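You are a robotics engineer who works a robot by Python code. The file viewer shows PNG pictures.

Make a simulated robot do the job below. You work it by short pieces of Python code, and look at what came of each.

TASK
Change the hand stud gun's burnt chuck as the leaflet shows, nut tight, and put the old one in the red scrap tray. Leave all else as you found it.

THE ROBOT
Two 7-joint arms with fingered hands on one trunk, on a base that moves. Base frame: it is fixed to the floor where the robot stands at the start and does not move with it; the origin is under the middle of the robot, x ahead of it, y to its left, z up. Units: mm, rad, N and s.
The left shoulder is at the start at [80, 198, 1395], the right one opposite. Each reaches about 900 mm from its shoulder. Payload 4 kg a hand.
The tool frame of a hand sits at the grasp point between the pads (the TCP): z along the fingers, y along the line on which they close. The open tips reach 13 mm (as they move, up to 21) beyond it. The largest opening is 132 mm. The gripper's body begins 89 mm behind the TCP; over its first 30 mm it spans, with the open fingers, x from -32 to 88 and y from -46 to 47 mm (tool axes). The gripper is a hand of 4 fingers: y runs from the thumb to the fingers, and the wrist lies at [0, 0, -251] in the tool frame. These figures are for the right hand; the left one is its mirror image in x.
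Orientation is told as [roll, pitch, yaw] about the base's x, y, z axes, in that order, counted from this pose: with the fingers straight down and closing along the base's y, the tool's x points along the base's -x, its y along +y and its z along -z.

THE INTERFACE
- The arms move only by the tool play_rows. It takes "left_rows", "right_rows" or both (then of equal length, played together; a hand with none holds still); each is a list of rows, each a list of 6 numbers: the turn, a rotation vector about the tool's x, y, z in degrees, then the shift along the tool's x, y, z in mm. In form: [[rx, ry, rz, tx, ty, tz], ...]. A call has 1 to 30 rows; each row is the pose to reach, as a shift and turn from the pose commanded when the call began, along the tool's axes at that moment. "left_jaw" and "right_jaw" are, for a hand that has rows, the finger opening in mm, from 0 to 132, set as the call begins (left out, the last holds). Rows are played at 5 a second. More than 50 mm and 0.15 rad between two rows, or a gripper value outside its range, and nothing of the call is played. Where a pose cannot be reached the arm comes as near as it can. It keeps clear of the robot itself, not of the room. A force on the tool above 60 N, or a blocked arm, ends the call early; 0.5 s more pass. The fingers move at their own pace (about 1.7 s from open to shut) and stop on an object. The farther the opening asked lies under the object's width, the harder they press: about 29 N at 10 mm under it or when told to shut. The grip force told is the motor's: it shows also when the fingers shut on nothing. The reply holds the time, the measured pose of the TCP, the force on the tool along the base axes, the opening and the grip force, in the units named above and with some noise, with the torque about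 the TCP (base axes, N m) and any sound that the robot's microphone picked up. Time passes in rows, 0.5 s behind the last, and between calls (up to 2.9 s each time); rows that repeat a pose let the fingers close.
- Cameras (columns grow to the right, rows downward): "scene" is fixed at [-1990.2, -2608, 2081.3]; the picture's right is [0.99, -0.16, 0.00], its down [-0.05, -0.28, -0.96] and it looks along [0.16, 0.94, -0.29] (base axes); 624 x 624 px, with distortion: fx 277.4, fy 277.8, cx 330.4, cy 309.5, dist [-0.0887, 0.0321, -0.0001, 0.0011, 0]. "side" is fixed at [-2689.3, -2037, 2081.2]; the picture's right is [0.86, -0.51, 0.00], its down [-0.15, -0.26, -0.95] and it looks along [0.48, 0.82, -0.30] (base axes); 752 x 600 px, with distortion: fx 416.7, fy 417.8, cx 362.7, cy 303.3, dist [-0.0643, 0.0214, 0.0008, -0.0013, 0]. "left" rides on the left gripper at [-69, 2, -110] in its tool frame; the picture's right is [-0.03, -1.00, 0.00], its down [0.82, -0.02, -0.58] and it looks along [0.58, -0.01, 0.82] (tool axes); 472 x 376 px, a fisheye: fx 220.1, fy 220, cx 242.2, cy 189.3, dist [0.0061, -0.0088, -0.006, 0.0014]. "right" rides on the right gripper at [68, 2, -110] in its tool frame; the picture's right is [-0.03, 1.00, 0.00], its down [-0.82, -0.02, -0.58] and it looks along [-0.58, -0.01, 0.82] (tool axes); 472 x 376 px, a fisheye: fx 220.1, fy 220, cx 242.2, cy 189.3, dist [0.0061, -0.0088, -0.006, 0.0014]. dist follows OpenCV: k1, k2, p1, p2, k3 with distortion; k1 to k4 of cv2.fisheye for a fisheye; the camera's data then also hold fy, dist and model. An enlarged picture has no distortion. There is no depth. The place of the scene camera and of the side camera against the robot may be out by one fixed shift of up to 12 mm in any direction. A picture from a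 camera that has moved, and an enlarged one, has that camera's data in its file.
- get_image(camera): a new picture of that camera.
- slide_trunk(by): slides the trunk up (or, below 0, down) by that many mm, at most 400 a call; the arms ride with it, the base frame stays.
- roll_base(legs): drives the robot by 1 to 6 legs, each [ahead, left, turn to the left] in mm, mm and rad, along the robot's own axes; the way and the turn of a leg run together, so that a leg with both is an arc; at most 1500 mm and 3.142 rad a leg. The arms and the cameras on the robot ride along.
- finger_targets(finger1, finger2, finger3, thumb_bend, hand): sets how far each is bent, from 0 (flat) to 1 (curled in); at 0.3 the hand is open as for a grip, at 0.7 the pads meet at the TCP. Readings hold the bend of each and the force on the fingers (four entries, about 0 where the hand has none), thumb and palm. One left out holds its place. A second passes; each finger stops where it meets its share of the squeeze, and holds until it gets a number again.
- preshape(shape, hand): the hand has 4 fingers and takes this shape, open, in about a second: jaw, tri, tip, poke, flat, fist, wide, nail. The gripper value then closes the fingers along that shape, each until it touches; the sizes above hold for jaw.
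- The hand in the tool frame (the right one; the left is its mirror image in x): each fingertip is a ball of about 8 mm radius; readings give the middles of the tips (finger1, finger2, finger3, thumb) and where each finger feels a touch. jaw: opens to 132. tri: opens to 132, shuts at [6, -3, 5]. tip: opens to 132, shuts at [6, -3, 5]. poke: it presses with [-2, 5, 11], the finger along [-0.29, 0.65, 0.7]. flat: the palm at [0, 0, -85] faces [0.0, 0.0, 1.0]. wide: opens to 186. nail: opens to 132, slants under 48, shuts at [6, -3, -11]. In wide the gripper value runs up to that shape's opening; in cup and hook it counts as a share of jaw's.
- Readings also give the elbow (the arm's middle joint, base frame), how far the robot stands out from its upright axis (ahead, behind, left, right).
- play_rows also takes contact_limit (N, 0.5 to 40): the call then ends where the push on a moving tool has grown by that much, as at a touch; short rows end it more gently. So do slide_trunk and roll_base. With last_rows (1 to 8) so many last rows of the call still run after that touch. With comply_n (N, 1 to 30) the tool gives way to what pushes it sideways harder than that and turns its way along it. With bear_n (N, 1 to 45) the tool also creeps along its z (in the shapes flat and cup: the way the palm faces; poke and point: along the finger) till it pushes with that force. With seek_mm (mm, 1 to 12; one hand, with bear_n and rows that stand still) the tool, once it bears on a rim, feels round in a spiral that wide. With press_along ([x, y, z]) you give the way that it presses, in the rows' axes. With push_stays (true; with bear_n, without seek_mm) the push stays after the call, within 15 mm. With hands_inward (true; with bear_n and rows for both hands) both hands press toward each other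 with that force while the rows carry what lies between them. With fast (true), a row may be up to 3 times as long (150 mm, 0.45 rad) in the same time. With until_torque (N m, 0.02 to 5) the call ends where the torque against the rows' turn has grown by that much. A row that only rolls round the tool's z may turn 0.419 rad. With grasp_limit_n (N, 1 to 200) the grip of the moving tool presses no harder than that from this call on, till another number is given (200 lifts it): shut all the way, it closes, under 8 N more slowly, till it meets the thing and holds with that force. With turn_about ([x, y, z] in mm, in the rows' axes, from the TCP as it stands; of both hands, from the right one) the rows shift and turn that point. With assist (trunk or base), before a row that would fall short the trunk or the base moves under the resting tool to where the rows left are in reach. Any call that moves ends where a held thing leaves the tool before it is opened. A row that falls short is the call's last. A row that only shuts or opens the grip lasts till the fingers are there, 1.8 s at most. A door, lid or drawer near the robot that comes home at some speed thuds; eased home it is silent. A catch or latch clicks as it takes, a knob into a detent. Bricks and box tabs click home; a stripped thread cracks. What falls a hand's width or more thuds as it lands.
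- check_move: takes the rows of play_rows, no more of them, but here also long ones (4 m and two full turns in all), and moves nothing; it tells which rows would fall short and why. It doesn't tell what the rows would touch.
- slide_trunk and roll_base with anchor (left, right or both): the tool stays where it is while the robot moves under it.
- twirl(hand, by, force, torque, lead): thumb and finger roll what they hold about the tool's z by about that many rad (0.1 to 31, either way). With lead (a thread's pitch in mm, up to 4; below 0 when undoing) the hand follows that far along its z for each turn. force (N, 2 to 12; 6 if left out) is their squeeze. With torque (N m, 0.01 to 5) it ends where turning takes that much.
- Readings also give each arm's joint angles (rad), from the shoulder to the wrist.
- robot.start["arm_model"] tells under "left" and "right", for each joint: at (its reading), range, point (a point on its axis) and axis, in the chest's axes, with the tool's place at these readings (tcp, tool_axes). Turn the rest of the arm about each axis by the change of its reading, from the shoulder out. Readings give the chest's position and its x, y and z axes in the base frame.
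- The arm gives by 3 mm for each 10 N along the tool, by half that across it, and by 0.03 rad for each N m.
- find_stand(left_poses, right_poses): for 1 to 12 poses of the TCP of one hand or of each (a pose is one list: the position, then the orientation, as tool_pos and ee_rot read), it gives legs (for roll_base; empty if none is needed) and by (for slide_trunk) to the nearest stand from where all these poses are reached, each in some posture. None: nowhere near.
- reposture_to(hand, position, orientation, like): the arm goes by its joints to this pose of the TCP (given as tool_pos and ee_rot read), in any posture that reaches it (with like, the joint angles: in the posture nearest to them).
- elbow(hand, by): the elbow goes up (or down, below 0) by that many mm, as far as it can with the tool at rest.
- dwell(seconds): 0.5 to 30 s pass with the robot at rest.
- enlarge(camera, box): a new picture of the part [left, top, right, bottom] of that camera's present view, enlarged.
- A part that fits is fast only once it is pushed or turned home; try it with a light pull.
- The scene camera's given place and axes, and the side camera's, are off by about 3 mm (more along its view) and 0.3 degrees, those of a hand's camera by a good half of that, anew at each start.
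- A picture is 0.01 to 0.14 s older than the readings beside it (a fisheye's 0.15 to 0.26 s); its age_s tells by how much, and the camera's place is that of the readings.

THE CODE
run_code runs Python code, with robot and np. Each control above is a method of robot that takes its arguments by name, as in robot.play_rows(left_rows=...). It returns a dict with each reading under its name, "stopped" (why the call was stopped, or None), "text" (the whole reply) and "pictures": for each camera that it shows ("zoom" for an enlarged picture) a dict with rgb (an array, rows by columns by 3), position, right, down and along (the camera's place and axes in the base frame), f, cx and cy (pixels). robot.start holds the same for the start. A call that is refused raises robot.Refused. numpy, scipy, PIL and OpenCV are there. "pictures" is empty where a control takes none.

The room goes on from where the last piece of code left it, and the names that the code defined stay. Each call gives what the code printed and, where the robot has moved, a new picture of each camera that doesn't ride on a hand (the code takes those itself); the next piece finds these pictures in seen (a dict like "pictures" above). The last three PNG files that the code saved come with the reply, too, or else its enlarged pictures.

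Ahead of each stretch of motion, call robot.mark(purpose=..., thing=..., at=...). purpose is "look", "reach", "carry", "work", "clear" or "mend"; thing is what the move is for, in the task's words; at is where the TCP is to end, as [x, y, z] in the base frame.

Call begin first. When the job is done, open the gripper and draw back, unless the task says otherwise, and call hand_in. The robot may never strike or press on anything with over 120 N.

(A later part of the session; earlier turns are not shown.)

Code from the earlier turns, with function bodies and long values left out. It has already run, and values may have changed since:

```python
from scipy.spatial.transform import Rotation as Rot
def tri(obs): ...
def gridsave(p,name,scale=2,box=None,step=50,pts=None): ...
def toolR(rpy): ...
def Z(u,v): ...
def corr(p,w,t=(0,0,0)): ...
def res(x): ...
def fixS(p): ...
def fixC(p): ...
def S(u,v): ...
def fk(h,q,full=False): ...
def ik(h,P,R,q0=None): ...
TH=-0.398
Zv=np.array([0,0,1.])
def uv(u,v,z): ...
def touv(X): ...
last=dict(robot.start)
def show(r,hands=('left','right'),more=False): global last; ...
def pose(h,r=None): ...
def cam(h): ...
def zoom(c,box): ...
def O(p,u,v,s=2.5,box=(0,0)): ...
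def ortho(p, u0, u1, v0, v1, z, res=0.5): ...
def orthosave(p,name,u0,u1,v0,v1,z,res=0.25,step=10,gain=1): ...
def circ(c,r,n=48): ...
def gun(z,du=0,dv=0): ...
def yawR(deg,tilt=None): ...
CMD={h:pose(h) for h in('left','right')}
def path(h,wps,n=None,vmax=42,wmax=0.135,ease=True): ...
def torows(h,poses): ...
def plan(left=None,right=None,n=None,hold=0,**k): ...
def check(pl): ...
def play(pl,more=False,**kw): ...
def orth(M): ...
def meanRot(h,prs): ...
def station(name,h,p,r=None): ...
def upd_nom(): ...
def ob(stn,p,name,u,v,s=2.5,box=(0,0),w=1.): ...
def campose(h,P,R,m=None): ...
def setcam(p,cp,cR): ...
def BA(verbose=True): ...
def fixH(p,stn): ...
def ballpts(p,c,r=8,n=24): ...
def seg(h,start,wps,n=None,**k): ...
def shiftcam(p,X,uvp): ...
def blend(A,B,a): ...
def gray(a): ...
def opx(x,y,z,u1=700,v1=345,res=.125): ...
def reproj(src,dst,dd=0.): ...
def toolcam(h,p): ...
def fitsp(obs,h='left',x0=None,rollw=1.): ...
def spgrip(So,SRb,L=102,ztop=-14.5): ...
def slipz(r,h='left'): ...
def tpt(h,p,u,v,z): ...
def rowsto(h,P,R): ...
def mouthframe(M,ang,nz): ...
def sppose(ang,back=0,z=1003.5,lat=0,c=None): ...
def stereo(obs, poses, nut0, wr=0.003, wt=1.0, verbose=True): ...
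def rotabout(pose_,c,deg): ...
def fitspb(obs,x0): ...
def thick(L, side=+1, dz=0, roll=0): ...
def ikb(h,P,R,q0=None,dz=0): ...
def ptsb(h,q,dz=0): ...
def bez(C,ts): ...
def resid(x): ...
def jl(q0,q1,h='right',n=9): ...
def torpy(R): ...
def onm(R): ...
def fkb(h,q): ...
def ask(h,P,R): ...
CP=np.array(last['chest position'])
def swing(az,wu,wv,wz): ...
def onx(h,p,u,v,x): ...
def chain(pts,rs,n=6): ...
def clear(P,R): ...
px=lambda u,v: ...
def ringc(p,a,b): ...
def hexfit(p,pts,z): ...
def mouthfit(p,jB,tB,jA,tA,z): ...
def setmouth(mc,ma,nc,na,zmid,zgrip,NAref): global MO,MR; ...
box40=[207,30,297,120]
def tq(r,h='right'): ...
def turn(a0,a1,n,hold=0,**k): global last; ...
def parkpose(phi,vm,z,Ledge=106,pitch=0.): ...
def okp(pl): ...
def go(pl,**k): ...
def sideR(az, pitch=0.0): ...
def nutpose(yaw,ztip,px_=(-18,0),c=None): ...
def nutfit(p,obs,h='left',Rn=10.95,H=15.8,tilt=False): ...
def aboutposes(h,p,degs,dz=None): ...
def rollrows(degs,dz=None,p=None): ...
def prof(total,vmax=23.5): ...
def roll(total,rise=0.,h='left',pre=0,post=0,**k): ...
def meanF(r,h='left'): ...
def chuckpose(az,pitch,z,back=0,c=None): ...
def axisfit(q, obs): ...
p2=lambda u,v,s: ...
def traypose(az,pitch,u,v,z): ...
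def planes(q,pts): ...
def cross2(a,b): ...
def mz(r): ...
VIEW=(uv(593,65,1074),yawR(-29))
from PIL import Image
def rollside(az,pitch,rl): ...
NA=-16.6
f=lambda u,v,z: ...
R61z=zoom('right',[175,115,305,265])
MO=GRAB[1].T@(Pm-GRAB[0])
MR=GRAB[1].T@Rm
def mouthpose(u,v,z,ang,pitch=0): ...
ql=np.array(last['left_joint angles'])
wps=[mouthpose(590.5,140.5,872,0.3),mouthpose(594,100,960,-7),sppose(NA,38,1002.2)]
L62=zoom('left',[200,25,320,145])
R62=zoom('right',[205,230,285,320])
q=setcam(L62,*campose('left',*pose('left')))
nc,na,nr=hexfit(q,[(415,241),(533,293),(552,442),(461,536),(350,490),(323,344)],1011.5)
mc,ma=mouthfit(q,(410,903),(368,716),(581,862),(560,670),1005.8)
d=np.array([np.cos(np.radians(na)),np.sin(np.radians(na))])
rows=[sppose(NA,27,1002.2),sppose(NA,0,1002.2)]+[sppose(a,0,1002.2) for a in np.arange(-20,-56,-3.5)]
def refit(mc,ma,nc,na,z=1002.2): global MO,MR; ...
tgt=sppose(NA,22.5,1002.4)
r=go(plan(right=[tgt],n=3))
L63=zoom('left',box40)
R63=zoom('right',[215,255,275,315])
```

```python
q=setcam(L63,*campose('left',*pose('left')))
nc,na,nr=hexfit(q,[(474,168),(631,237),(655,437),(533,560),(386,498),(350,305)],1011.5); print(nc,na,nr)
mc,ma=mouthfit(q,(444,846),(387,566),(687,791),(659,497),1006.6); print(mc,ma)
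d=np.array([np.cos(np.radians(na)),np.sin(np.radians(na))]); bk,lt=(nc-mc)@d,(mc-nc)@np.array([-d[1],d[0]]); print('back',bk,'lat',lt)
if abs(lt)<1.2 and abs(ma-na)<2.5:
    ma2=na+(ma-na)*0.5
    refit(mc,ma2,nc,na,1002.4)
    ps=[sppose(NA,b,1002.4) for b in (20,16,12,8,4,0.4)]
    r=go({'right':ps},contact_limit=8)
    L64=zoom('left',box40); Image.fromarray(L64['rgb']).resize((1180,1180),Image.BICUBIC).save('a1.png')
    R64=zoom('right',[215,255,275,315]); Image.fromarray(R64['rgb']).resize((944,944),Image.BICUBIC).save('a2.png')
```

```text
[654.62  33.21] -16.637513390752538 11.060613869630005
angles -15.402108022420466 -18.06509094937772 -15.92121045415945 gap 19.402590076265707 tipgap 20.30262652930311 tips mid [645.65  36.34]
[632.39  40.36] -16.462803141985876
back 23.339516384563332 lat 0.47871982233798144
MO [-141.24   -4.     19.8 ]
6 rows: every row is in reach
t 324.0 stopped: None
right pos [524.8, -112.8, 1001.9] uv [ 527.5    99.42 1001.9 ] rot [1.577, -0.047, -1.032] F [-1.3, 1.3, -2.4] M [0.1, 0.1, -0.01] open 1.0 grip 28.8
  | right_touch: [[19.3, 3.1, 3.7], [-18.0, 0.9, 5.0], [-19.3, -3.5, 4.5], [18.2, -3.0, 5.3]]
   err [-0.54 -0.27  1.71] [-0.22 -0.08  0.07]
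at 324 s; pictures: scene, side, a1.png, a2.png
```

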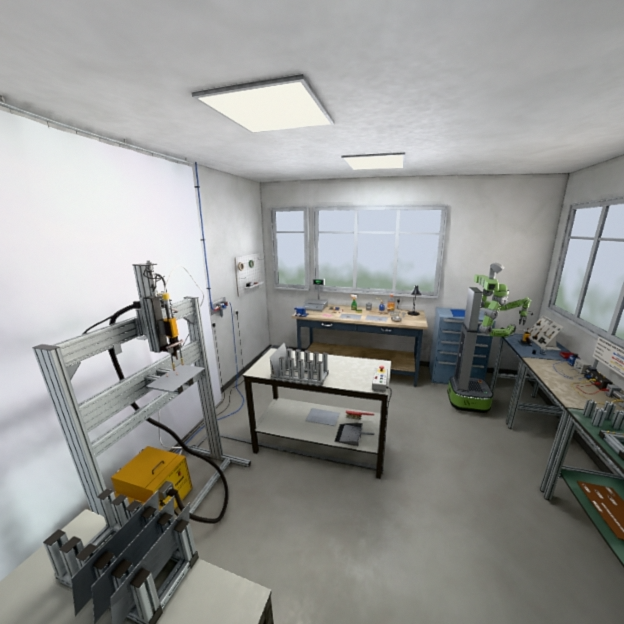

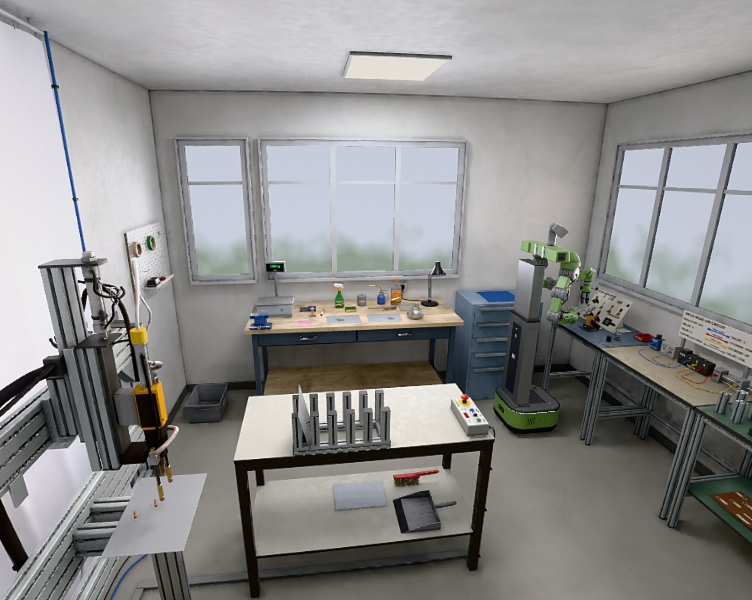

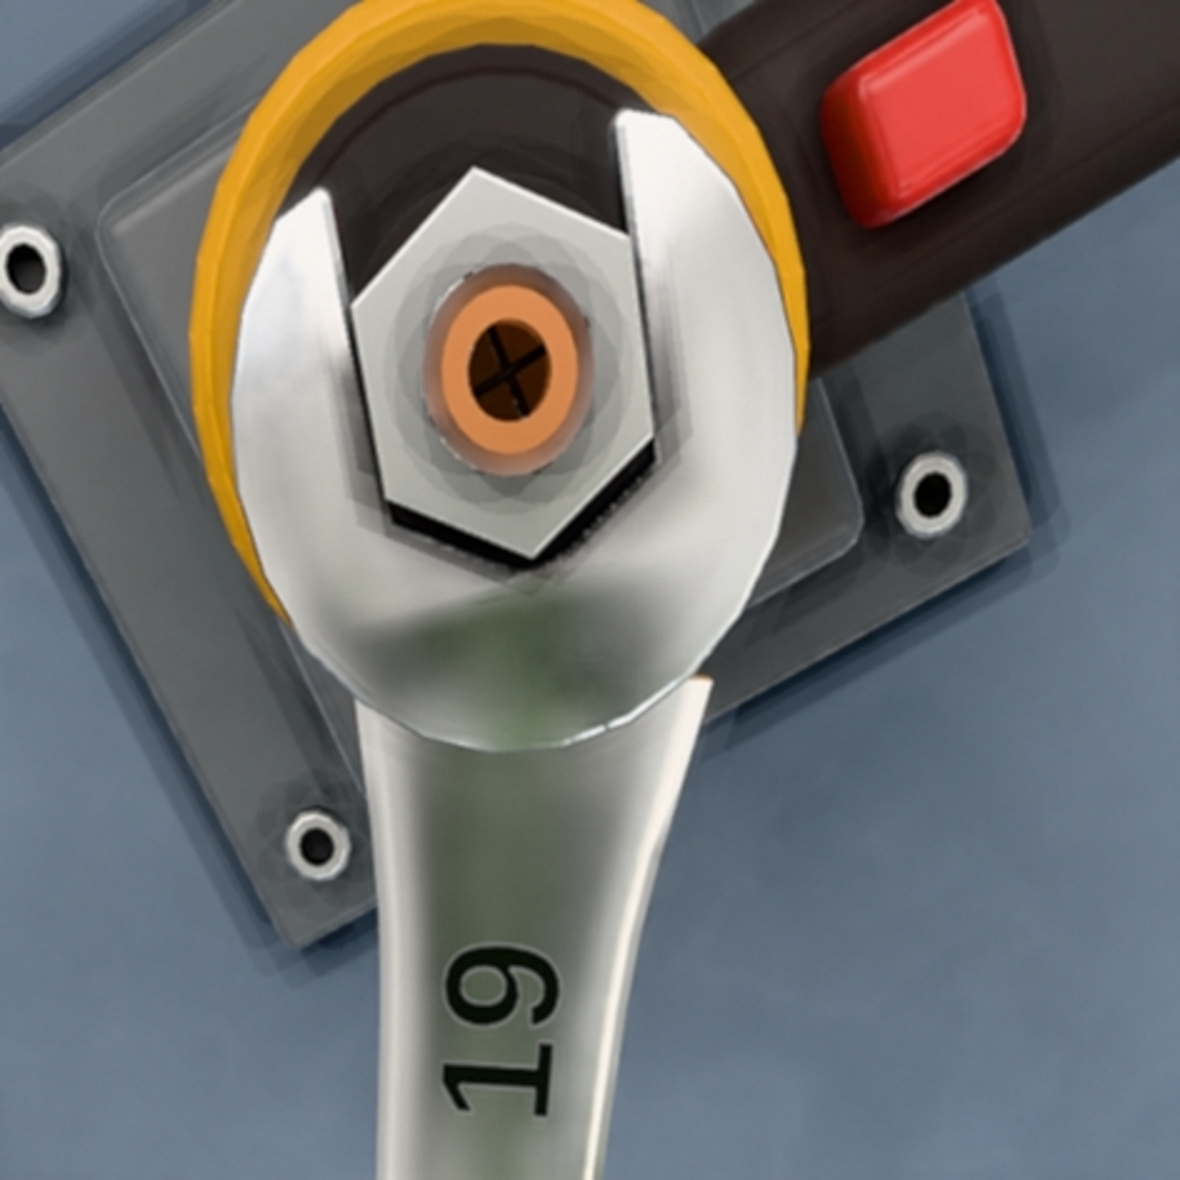

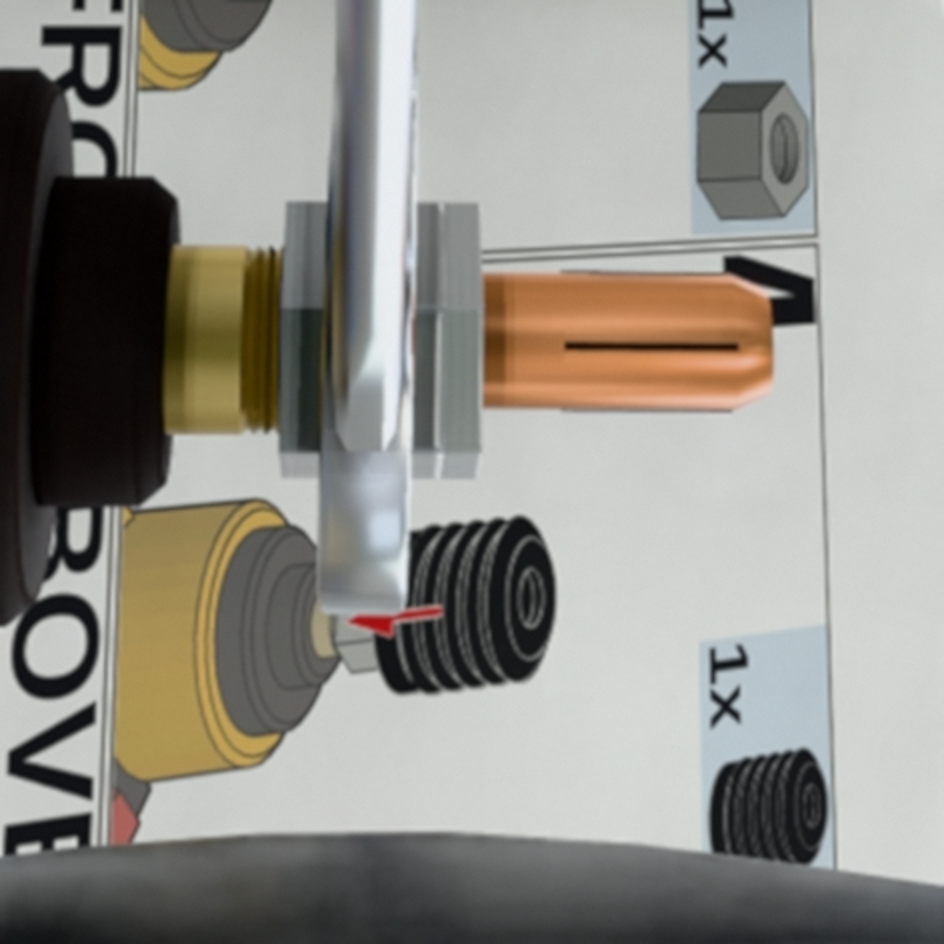

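```python
CP=np.array(last['chest position']); CR=np.array(last['chest axes']).T
print(touv(fkb('right',np.array(last['right_joint angles']))[0]),touv(pose('right')[0]))
LW=(uv(585,300,1045),yawR(-15))
robot.mark(purpose='clear',thing='left hand, out of the spanner\'s arc',at=[float(x) for x in LW[0]])
r=go(plan(left=[(uv(590,170,1068),yawR(-23)),LW]))
if r is not None and not r['stopped']:
    z0=r['chest position'][2]
    robot.mark(purpose='work',thing='nut (trunk lower for the tightening stroke)',at=[float(x) for x in CMD['right'][0]])
    r=robot.slide_trunk(by=-65,anchor='right'); show(r,more=True); print(z0,r['chest position'])
    CMD['left']=(CMD['left'][0]+Zv*(r['chest position'][2]-z0),CMD['left'][1])
    for h in('left','right'): print(h,touv(pose(h)[0]-CMD[h][0]),np.degrees(Rot.from_matrix(pose(h)[1]@CMD[h][1].T).as_rotvec()))
    R65=zoom('right',[215,255,275,315]); Image.fromarray(R65['rgb']).resize((944,944),Image.BICUBIC).save('a2.png')
    rows=[sppose(a,0,1002.4) for a in np.arange(-19,-60,-3.)]
    print(len(rows)); print(robot.check_move(right_rows=[[float(x) for x in r_] for r_ in torows('right',rows)])['text'])
```

```text
[ 525.6   101.1  1002.37] [ 527.5    99.42 1001.9 ]
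8 rows: left hand would fall short: row 2, 3, 4, 5, 6, 7, 8 (row 2: joint 3, 6, 7 at its end (1 is at the shoulder); short by 28.0 mm and 0.017 rad; another posture of the arm reaches the last pose; with assist the robot looks for a place from which the rows are in reach)
NOT PLAYED
at 324 s; pictures: scene, side
```

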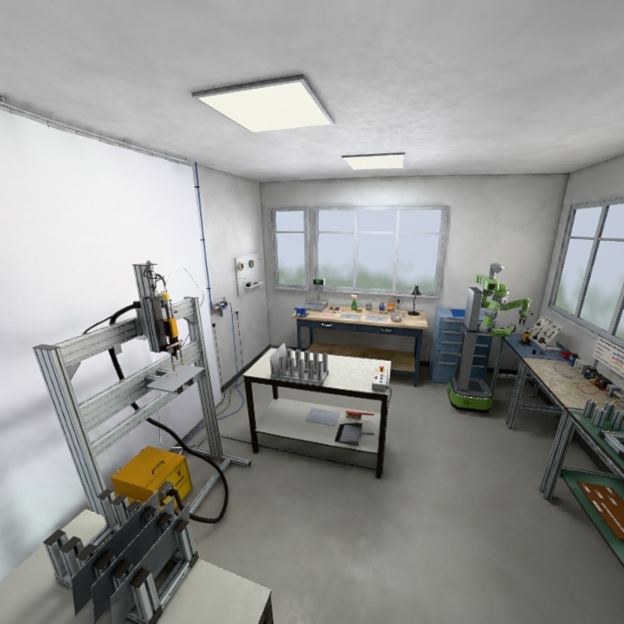

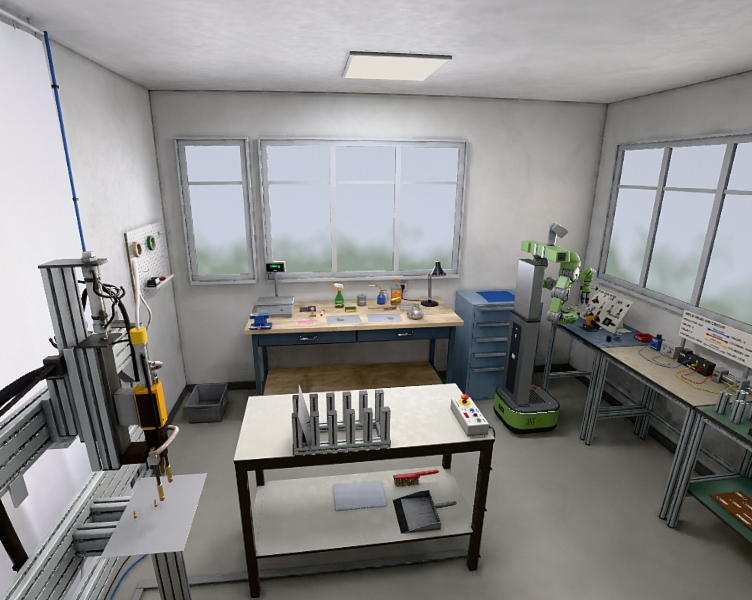

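```python
ql=np.array(last['left_joint angles'])
for k,w in {'a':[(uv(630,120,1062),yawR(-25)),(uv(640,300,1020),yawR(-15))],
            'b':[(uv(640,110,1066),yawR(-25)),(uv(655,200,1045),yawR(-20)),(uv(630,300,1010),yawR(-15))],
            'c':[(uv(622,105,1058),yawR(-27)),(uv(630,200,1025),yawR(-20)),(uv(610,300,1000),yawR(-15))]}.items():
    pl=plan(left=w); print(k); okp(pl); qq=ql
    for P,R in pl['left']:
        qq,e=ikb('left',P,R,qq); print('  ',touv(P).round(),qq.round(2),round(e,1))
for dz in(-65,0,20):
  qq=ql
  for P,R in [(uv(600,290,940),yawR(-15)),(uv(510,160,890),yawR(-15)),(uv(510,160,836),yawR(-15)),(uv(580,190,846),yawR(35)),(uv(676,216,836),yawR(91.6)),(uv(676,216,900),yawR(91.6))]:
    qq,e=ikb('left',P,R,qq,dz); print(dz,touv(P).round(),qq.round(2),round(e,1))
```

```text
a
9 rows: every row is in reach
   [ 599.   72. 1073.] [-0.35 -0.37  1.63  0.8   1.87  2.84 -2.99] 0.0
   [ 617.   92. 1068.] [-0.29 -0.32  1.58  0.78  1.9   2.8  -2.99] 0.0
   [ 631.  124. 1061.] [-0.21 -0.29  1.54  0.77  1.95  2.75 -2.99] 0.0
   [ 634.  159. 1053.] [-0.12 -0.31  1.55  0.77  2.    2.69 -2.99] 0.0
   [ 637.  194. 1045.] [-0.03 -0.32  1.54  0.76  2.05  2.63 -2.99] 0.0
   [ 639.  230. 1037.] [ 0.05 -0.32  1.54  0.74  2.1   2.57 -2.99] 0.0
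   [ 640.  265. 1028.] [ 0.13 -0.31  1.54  0.71  2.15  2.51 -2.99] 0.0
   [ 640.  291. 1022.] [ 0.2  -0.29  1.53  0.67  2.19  2.46 -2.99] 0.0
   [ 640.  300. 1020.] [ 0.22 -0.29  1.53  0.66  2.2   2.44 -2.99] 0.0
b
9 rows: every row is in reach
   [ 601.   70. 1073.] [-0.35 -0.36  1.62  0.79  1.87  2.84 -2.99] 0.0
   [ 624.   88. 1070.] [-0.3  -0.26  1.55  0.76  1.9   2.81 -2.99] 0.0
   [ 643.  120. 1064.] [-0.21 -0.21  1.49  0.75  1.94  2.76 -2.99] 0.0
   [ 651.  157. 1056.] [-0.12 -0.21  1.48  0.74  1.99  2.7  -2.99] 0.0
   [ 655.  194. 1047.] [-0.03 -0.21  1.47  0.73  2.04  2.64 -2.99] 0.0
   [ 653.  231. 1036.] [ 0.05 -0.24  1.47  0.73  2.1   2.57 -2.99] 0.0
   [ 644.  266. 1023.] [ 0.14 -0.28  1.49  0.73  2.15  2.5  -2.99] 0.0
   [ 634.  292. 1013.] [ 0.2  -0.32  1.5   0.72  2.19  2.45 -2.99] 0.0
   [ 630.  300. 1010.] [ 0.22 -0.34  1.51  0.72  2.21  2.43 -2.99] 0.0
c
9 rows: every row is in reach
   [ 599.   71. 1071.] [-0.35 -0.37  1.62  0.8   1.87  2.83 -2.99] 0.0
   [ 616.   91. 1063.] [-0.29 -0.32  1.56  0.8   1.91  2.79 -2.99] 0.0
   [ 625.  125. 1051.] [-0.21 -0.32  1.51  0.83  1.96  2.74 -2.99] 0.0
   [ 629.  159. 1038.] [-0.12 -0.33  1.47  0.87  2.    2.69 -2.99] 0.0
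   [ 630.  195. 1027.] [-0.03 -0.34  1.44  0.88  2.04  2.64 -2.99] 0.0
   [ 628.  230. 1017.] [ 0.05 -0.36  1.45  0.88  2.1   2.57 -2.99] 0.0
   [ 621.  265. 1008.] [ 0.14 -0.4   1.48  0.85  2.16  2.5  -2.99] 0.0
   [ 613.  291. 1002.] [ 0.21 -0.43  1.52  0.81  2.2   2.44 -2.99] 0.0
   [ 610.  300. 1000.] [ 0.23 -0.44  1.53  0.8   2.22  2.42 -2.99] 0.0
-65 [600. 290. 940.] [ 0.21 -0.51  1.57  0.84  2.2   2.44 -2.99] 0.0
-65 [510. 160. 890.] [-0.17 -0.89  1.4   1.34  2.26  2.36 -2.55] 0.0
-65 [510. 160. 836.] [-0.17 -0.81  1.23  1.32  2.38  2.17 -2.43] 0.0
-65 [580. 190. 846.] [-0.05 -0.48  1.11  1.19  2.31  2.28 -1.74] 0.0
-65 [676. 216. 836.] [ 0.02 -0.    0.78  0.99  2.36  2.21 -0.78] 0.0
-65 [676. 216. 900.] [ 0.02 -0.05  1.01  0.94  2.21  2.43 -0.93] 0.0
0 [600. 290. 940.] [ 0.21 -0.42  1.25  1.01  2.29  2.32 -2.9 ] 0.0
0 [510. 160. 890.] [-0.17 -0.74  1.11  1.39  2.37  2.19 -2.44] 0.0
0 [510. 160. 836.] [-0.17 -0.66  0.96  1.33  2.48  1.99 -2.33] 0.0
0 [580. 190. 846.] [-0.05 -0.38  0.86  1.2   2.44  2.07 -1.61] 0.0
0 [676. 216. 836.] [ 0.02  0.07  0.58  0.96  2.49  1.97 -0.64] 0.0
0 [676. 216. 900.] [ 0.02 -0.    0.78  0.99  2.36  2.21 -0.78] 0.0
20 [600. 290. 940.] [ 0.21 -0.42  1.2   1.    2.34  2.23 -2.85] 0.0
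20 [510. 160. 890.] [-0.17 -0.73  1.08  1.35  2.42  2.1  -2.39] 0.0
20 [510. 160. 836.] [-0.17 -0.65  0.94  1.27  2.53  1.91 -2.28] 0.0
20 [580. 190. 846.] [-0.05 -0.37  0.84  1.15  2.49  1.98 -1.56] 0.0
20 [676. 216. 836.] [ 0.02  0.09  0.56  0.9   2.54  1.88 -0.59] 0.0
20 [676. 216. 900.] [ 0.02  0.    0.76  0.95  2.41  2.12 -0.72] 0.0
at 324 s; pictures: scene, side
```

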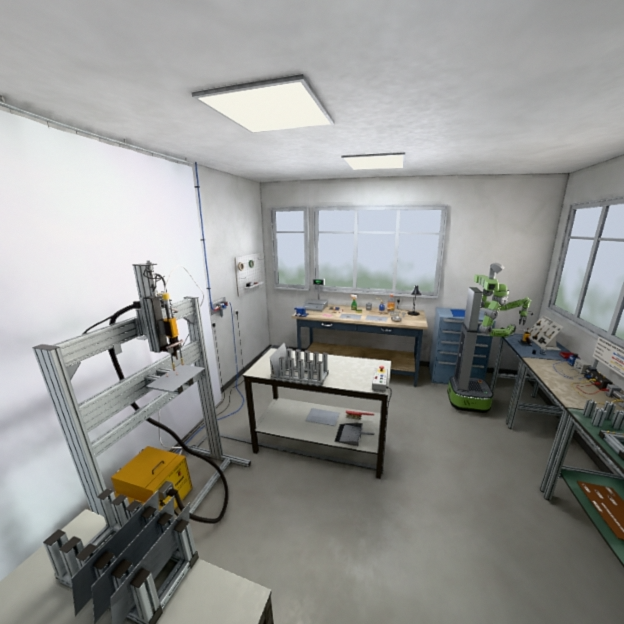

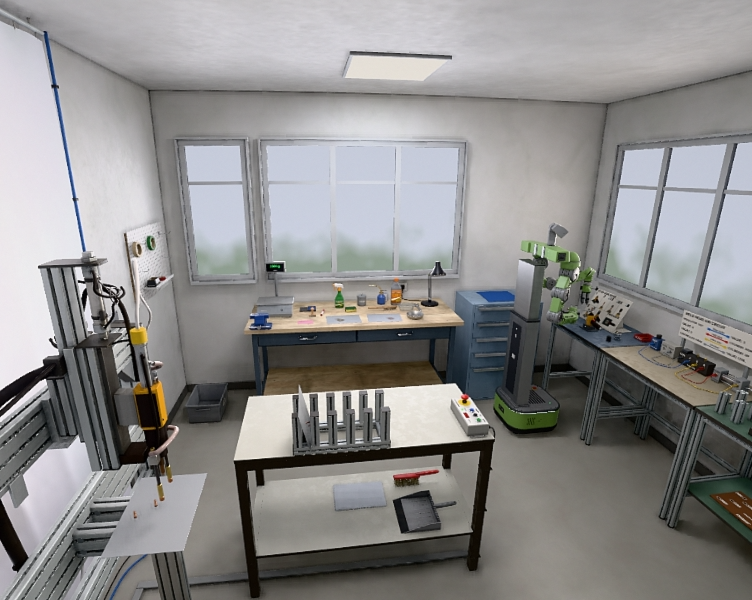

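```python
LW=(uv(615,300,1010),yawR(-12))
robot.mark(purpose='clear',thing='left hand, out of the spanner\'s arc',at=[float(x) for x in LW[0]])
r=go(plan(left=[(uv(622,105,1060),yawR(-26)),(uv(630,200,1030),yawR(-18)),LW]))
if r is not None and not r['stopped']:
    z0=r['chest position'][2]
    robot.mark(purpose='work',thing='nut (trunk lower for the tightening stroke)',at=[float(x) for x in CMD['right'][0]])
    r=robot.slide_trunk(by=-65,anchor='right'); show(r,more=True); print(z0,r['chest position'])
    CMD['left']=(CMD['left'][0]+Zv*(r['chest position'][2]-z0),CMD['left'][1])
    for h in('left','right'): print(h,touv(pose(h)[0]-CMD[h][0]),np.degrees(Rot.from_matrix(pose(h)[1]@CMD[h][1].T).as_rotvec()))
    R65=zoom('right',[215,255,275,315]); Image.fromarray(R65['rgb']).resize((944,944),Image.BICUBIC).save('a2.png')
    rows=[sppose(a,0,1002.4) for a in np.arange(-19,-60,-3.)]
    print(len(rows)); print(robot.check_move(right_rows=[[float(x) for x in r_] for r_ in torows('right',rows)])['text'])
```

```text
9 rows: every row is in reach
t 326.9 stopped: None
left pos [685.4, 36.1, 1007.4] uv [ 617.84  298.92 1007.4 ] rot [-0.002, 0.001, -0.615] F [0.7, -0.5, 0.0] M [-0.02, 0.0, -0.02] open 30.3 grip 0.0
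  | right_touch: [[19.0, 2.8, 3.5], [-18.1, 1.0, 4.1], [-18.8, -3.7, 4.5], [17.5, -2.9, 4.6]]
   err [ 2.84 -1.08 -2.6 ] [-0.06  0.11 -0.43]
t 332.2 stopped: None
left pos [684.4, 36.9, 944.7] uv [616.6  299.27 944.7 ] rot [-0.002, -0.001, -0.615] F [-0.1, 0.1, -0.2] M [0.02, 0.0, 0.01] open 30.3 grip 0.0
   q [0.232, -0.374, 1.393, 0.904, 2.169, 2.485, -2.995] tips [[-18.4, 23.1, 5.0], [18.3, 22.7, 4.9], [18.7, -22.5, 5.1], [-18.4, -22.5, 5.8]] ff [0.0, 0.0, 0.0, 0.0, 0.0, 0.0] bend [0.61, 0.61, 0.61, 0.61]
right pos [524.9, -112.8, 1001.7] uv [ 527.59   99.46 1001.7 ] rot [1.577, -0.049, -1.033] F [-3.1, 2.4, -1.7] M [0.02, 0.04, -0.03] open 0.9 grip 28.8
   q [-0.522, -0.62, 0.197, 1.998, 1.691, -0.478, -1.496] tips [[17.9, 6.7, 3.7], [-17.8, 5.4, 3.7], [-17.9, -8.9, 4.7], [18.0, -7.1, 5.3]] ff [27.6, 26.3, 27.1, 0.0, 28.3, 0.1] bend [0.71, 0.71, 0.7, 0.7]
  | right_touch: [[19.2, 3.5, 4.0], [-17.7, 1.1, 4.1], [-18.8, -4.2, 5.1], [17.8, -3.2, 4.4]]
1388.6 [140.7, -50.3, 1338.4]
left [  1.6   -0.73 -15.1 ] [-0.13  0.02 -0.43]
right [-0.44 -0.23  1.51] [-0.32 -0.14  0.01]
14
every row is in reach
right fingertips at the last pose, as now bent (base frame): [[628.0, -64.0, 1007.0], [622.0, -99.0, 1007.0], [623.0, -100.0, 993.0], [629.0, -65.0, 993.0]]
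at 332 s; pictures: scene, side, a2.png
```

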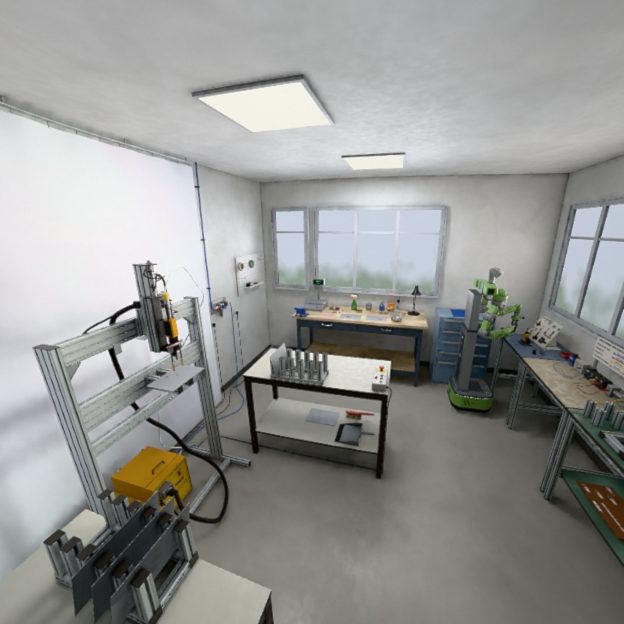

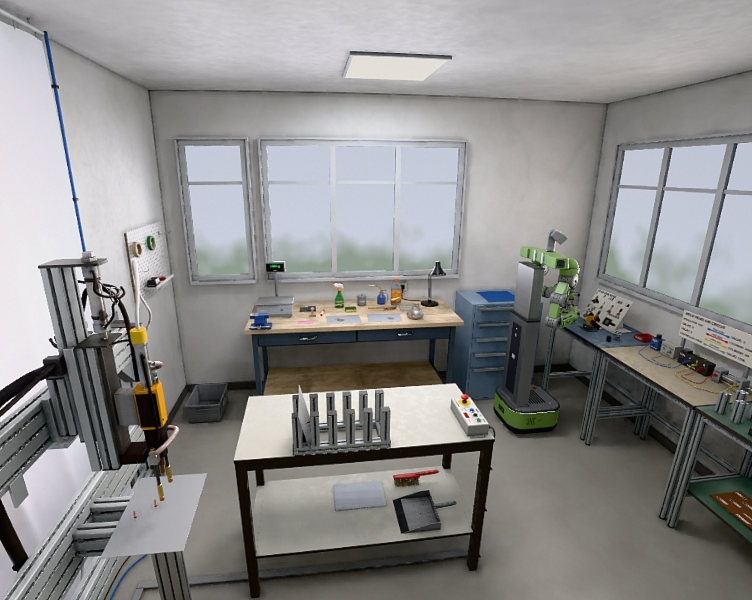

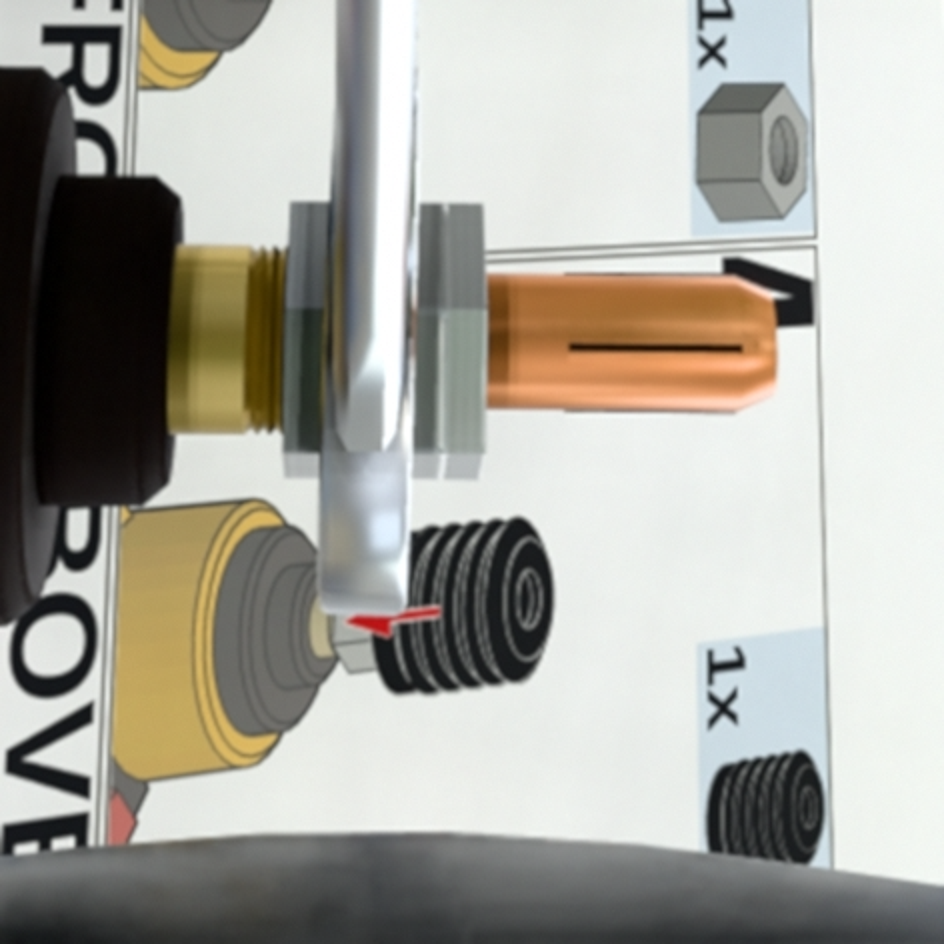

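```python
CMD['left']=(uv(615,300,945),CMD['left'][1])
CP=np.array(last['chest position']); CR=np.array(last['chest axes']).T
PS0=(CMD['right'][0]+Zv*0.6,CMD['right'][1]); GC=gun(1002.4)
print(tq(last))
robot.mark(purpose='work',thing='nut',at=[float(x) for x in rotabout(PS0,GC,-28)[0]])
r,T=turn(0,-18,6,contact_limit=9)
print(r['right_joint angles'])
R66=zoom('right',[215,255,275,315]); Image.fromarray(R66['rgb']).resize((944,944),Image.BICUBIC).save('a2.png')
```

```text
(np.float64(0.09895888047946746), array([ 3.73, -1.51, -1.44]))
a -18 T 0.49 Ftool [ 2.27 -1.87 -3.72] M [0.09, 0.12, 0.01] yaw -18.0 ff [29.6, 25.9, 27.8, 0.0, 29.8, 0.0] None []
[-0.976, -0.661, 0.52, 1.714, 1.447, 0.412, -1.703]
at 334 s; pictures: scene, side, a2.png
```

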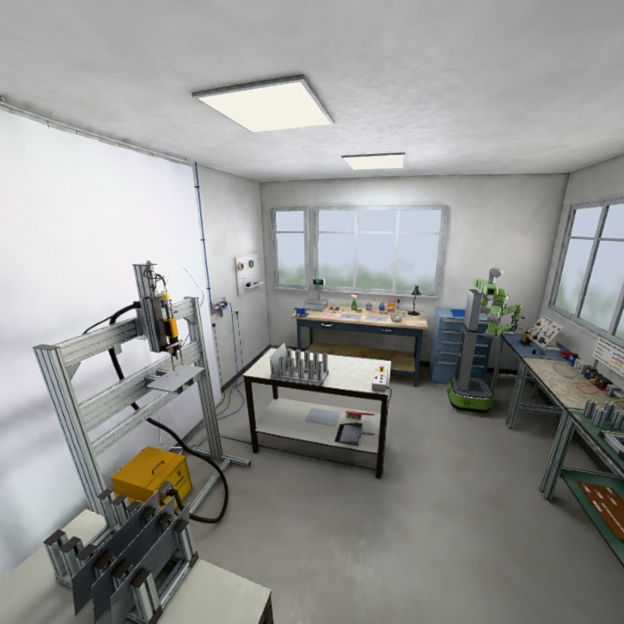

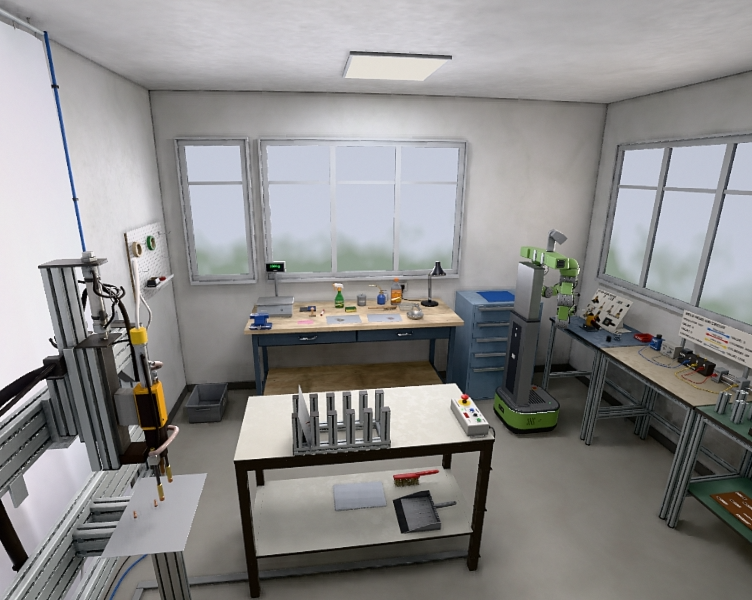

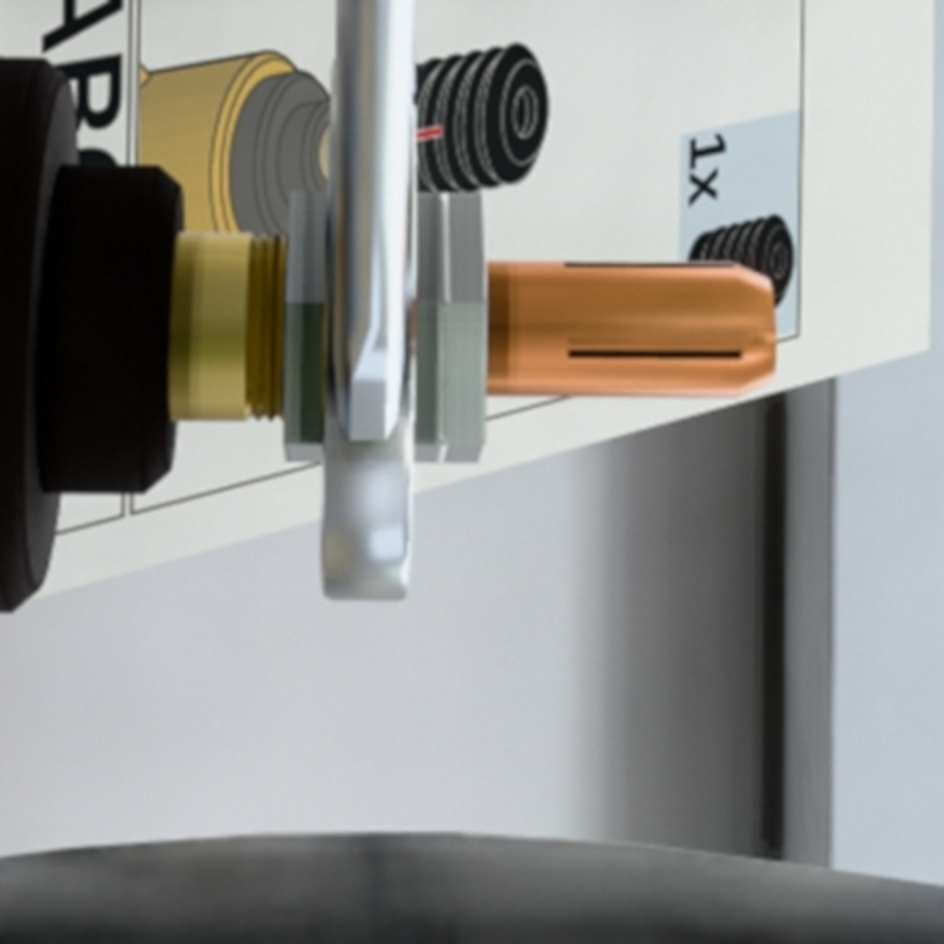

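```python
r,T=turn(-18,-32,5,hold=3,contact_limit=7)
print(r['right_joint angles'],[ (k,r[k]) for k in r if 'mean' in k])
P=np.array(r['right_tool_pos']); print('Tmean',(np.cross((P-gun(P[2]))/1000,meanF(r,'right'))+np.array(r['right_moment']))[2])
R67=zoom('right',[215,255,275,315]); Image.fromarray(R67['rgb']).resize((944,944),Image.BICUBIC).save('a2.png')
```

```text
a -32 T 0.78 Ftool [-0.41 -1.99 -4.18] M [-0.01, 0.09, 0.17] yaw -25.3 ff [31.6, 25.7, 26.6, 0.0, 32.0, 0.0] stopped in row 4 (right hand): the force on the tool changed by as much as was asked; the commanded pose now lies on the row's line, as far along as the tool got []
[-1.082, -0.586, 0.552, 1.621, 1.407, 0.686, -1.813] []
Tmean 0.7785130045768607
at 336 s; pictures: scene, side, a2.png
```

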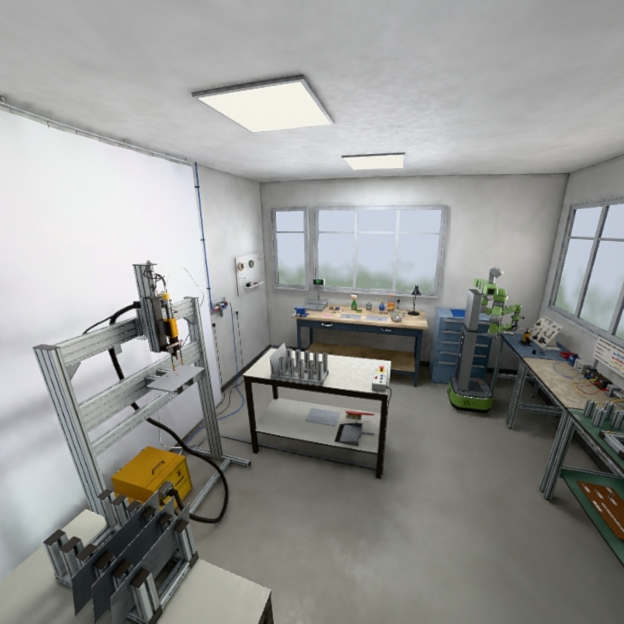

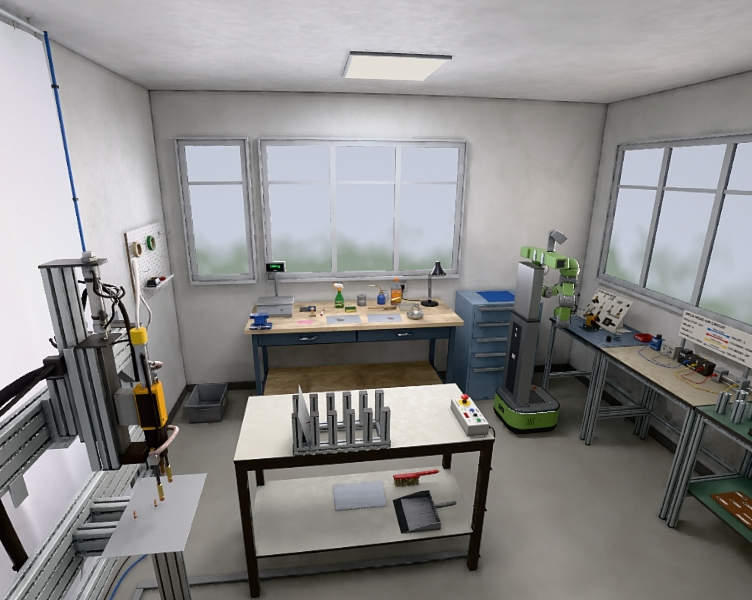

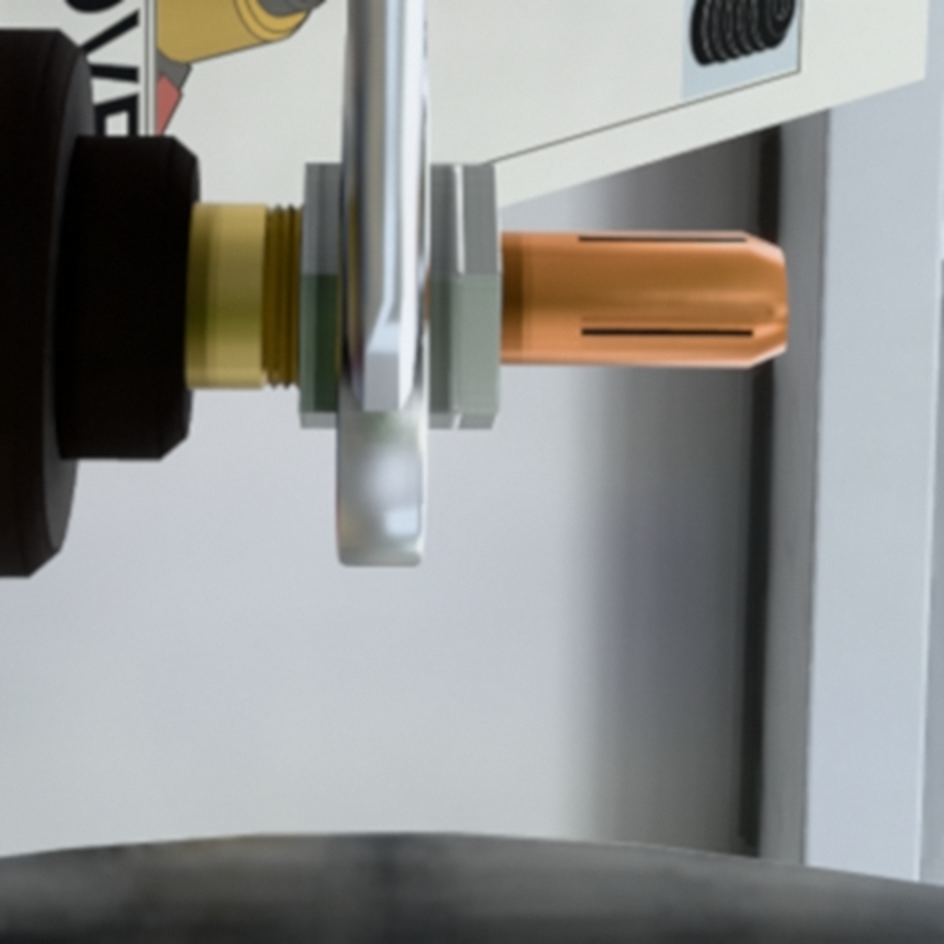

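```python
PSA=PS0; PS0=CMD['right']
r,T=turn(0,-1.6,3,hold=3,contact_limit=6)
print(r['right_joint angles'],[ (k,r[k]) for k in r if 'mean' in k])
P=np.array(r['right_tool_pos']); print('Tmean',(np.cross((P-gun(P[2]))/1000,meanF(r,'right'))+np.array(r['right_moment']))[2], touv(P-CMD['right'][0]))
R68=zoom('right',[215,255,275,315]); Image.fromarray(R68['rgb']).resize((944,944),Image.BICUBIC).save('a2.png')
```

```text
a -1.6 T 1.05 Ftool [-0.58 -1.4  -4.77] M [0.02, 0.09, 0.35] yaw -1.3 ff [32.4, 24.9, 25.6, 0.0, 32.6, 0.0] stopped in row 4 (right hand): the force on the tool changed by as much as was asked; the commanded pose now lies on the row's line, as far along as the tool got []
[-1.101, -0.576, 0.559, 1.609, 1.401, 0.735, -1.836] []
Tmean 1.0466485954297378 [0. 0. 0.]
at 337 s; pictures: scene, side, a2.png
```

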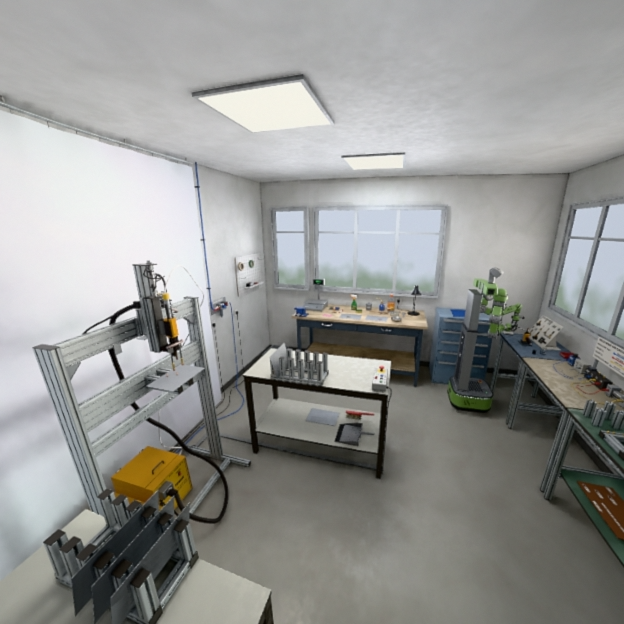

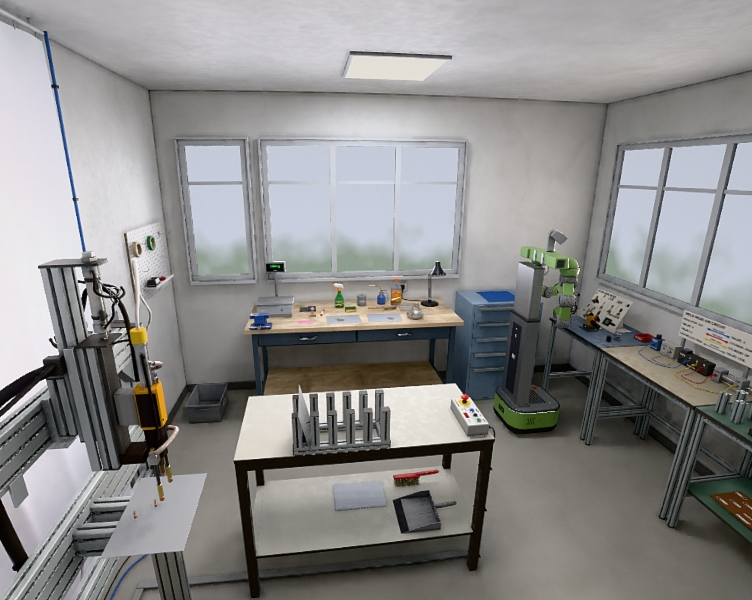

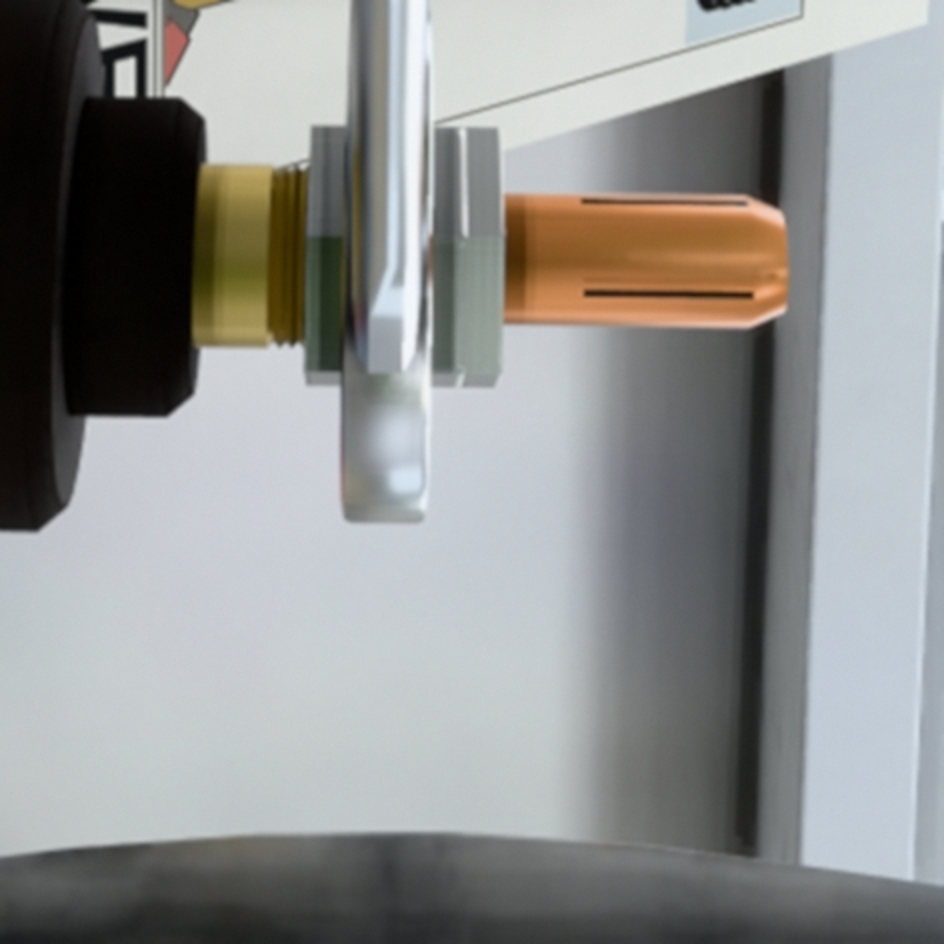

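```python
P,R=pose('right')
yaw=np.degrees(Rot.from_matrix(R@PSA[1].T).as_rotvec()); print('yaw',yaw)
a=touv(P-GC); b=touv(PSA[0]-GC); print('pos angle',np.degrees(np.arctan2(a[1],a[0])-np.arctan2(b[1],b[0])),'rad',np.hypot(*a[:2]),np.hypot(*b[:2]),'z',P[2],PSA[0][2])
print('gun in tool',R.T@(GC-P),PSA[1].T@(GC-PSA[0]))
print(last['right_fingertips'],last['right_touch'])
R68f=zoom('right',[175,115,305,265]); Image.fromarray(np.hstack([R61z['rgb'],R68f['rgb']])).save('a2.png')
print(robot.check_move(right_rows=[[0,0,0,0,0,0]])['text'])
tips=np.array(last['right_fingertips']); print([ (P+R@t).round(1) for t in tips])
```

```text
yaw [ -0.25   0.03 -26.52]
pos angle -23.981514259028284 rad 145.1546839127017 143.05248495438983 z 1000.2 1000.7936917679626
gun in tool [-142.64   -4.65   26.56] [-141.59   -4.62   19.94]
[[18.1, 7.0, 3.1], [-18.0, 6.2, 5.7], [-17.9, -8.9, 4.7], [18.0, -7.0, 4.4]] [[19.3, 3.1, 2.6], [-18.2, 1.5, 4.4], [-18.6, -3.8, 5.1], [17.4, -3.6, 3.8]]
every row is in reach
right fingertips at the last pose, as now bent (base frame): [[581.0, -66.0, 1007.0], [585.0, -102.0, 1007.0], [585.0, -102.0, 992.0], [582.0, -67.0, 993.0]]
[array([ 579.6,  -65.3, 1006.4]), array([ 584.9, -101.1, 1007.3]), array([ 584. , -101.8,  992.2]), array([581. , -66. , 992.4])]
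at 337 s; pictures: scene, side, a2.png
```

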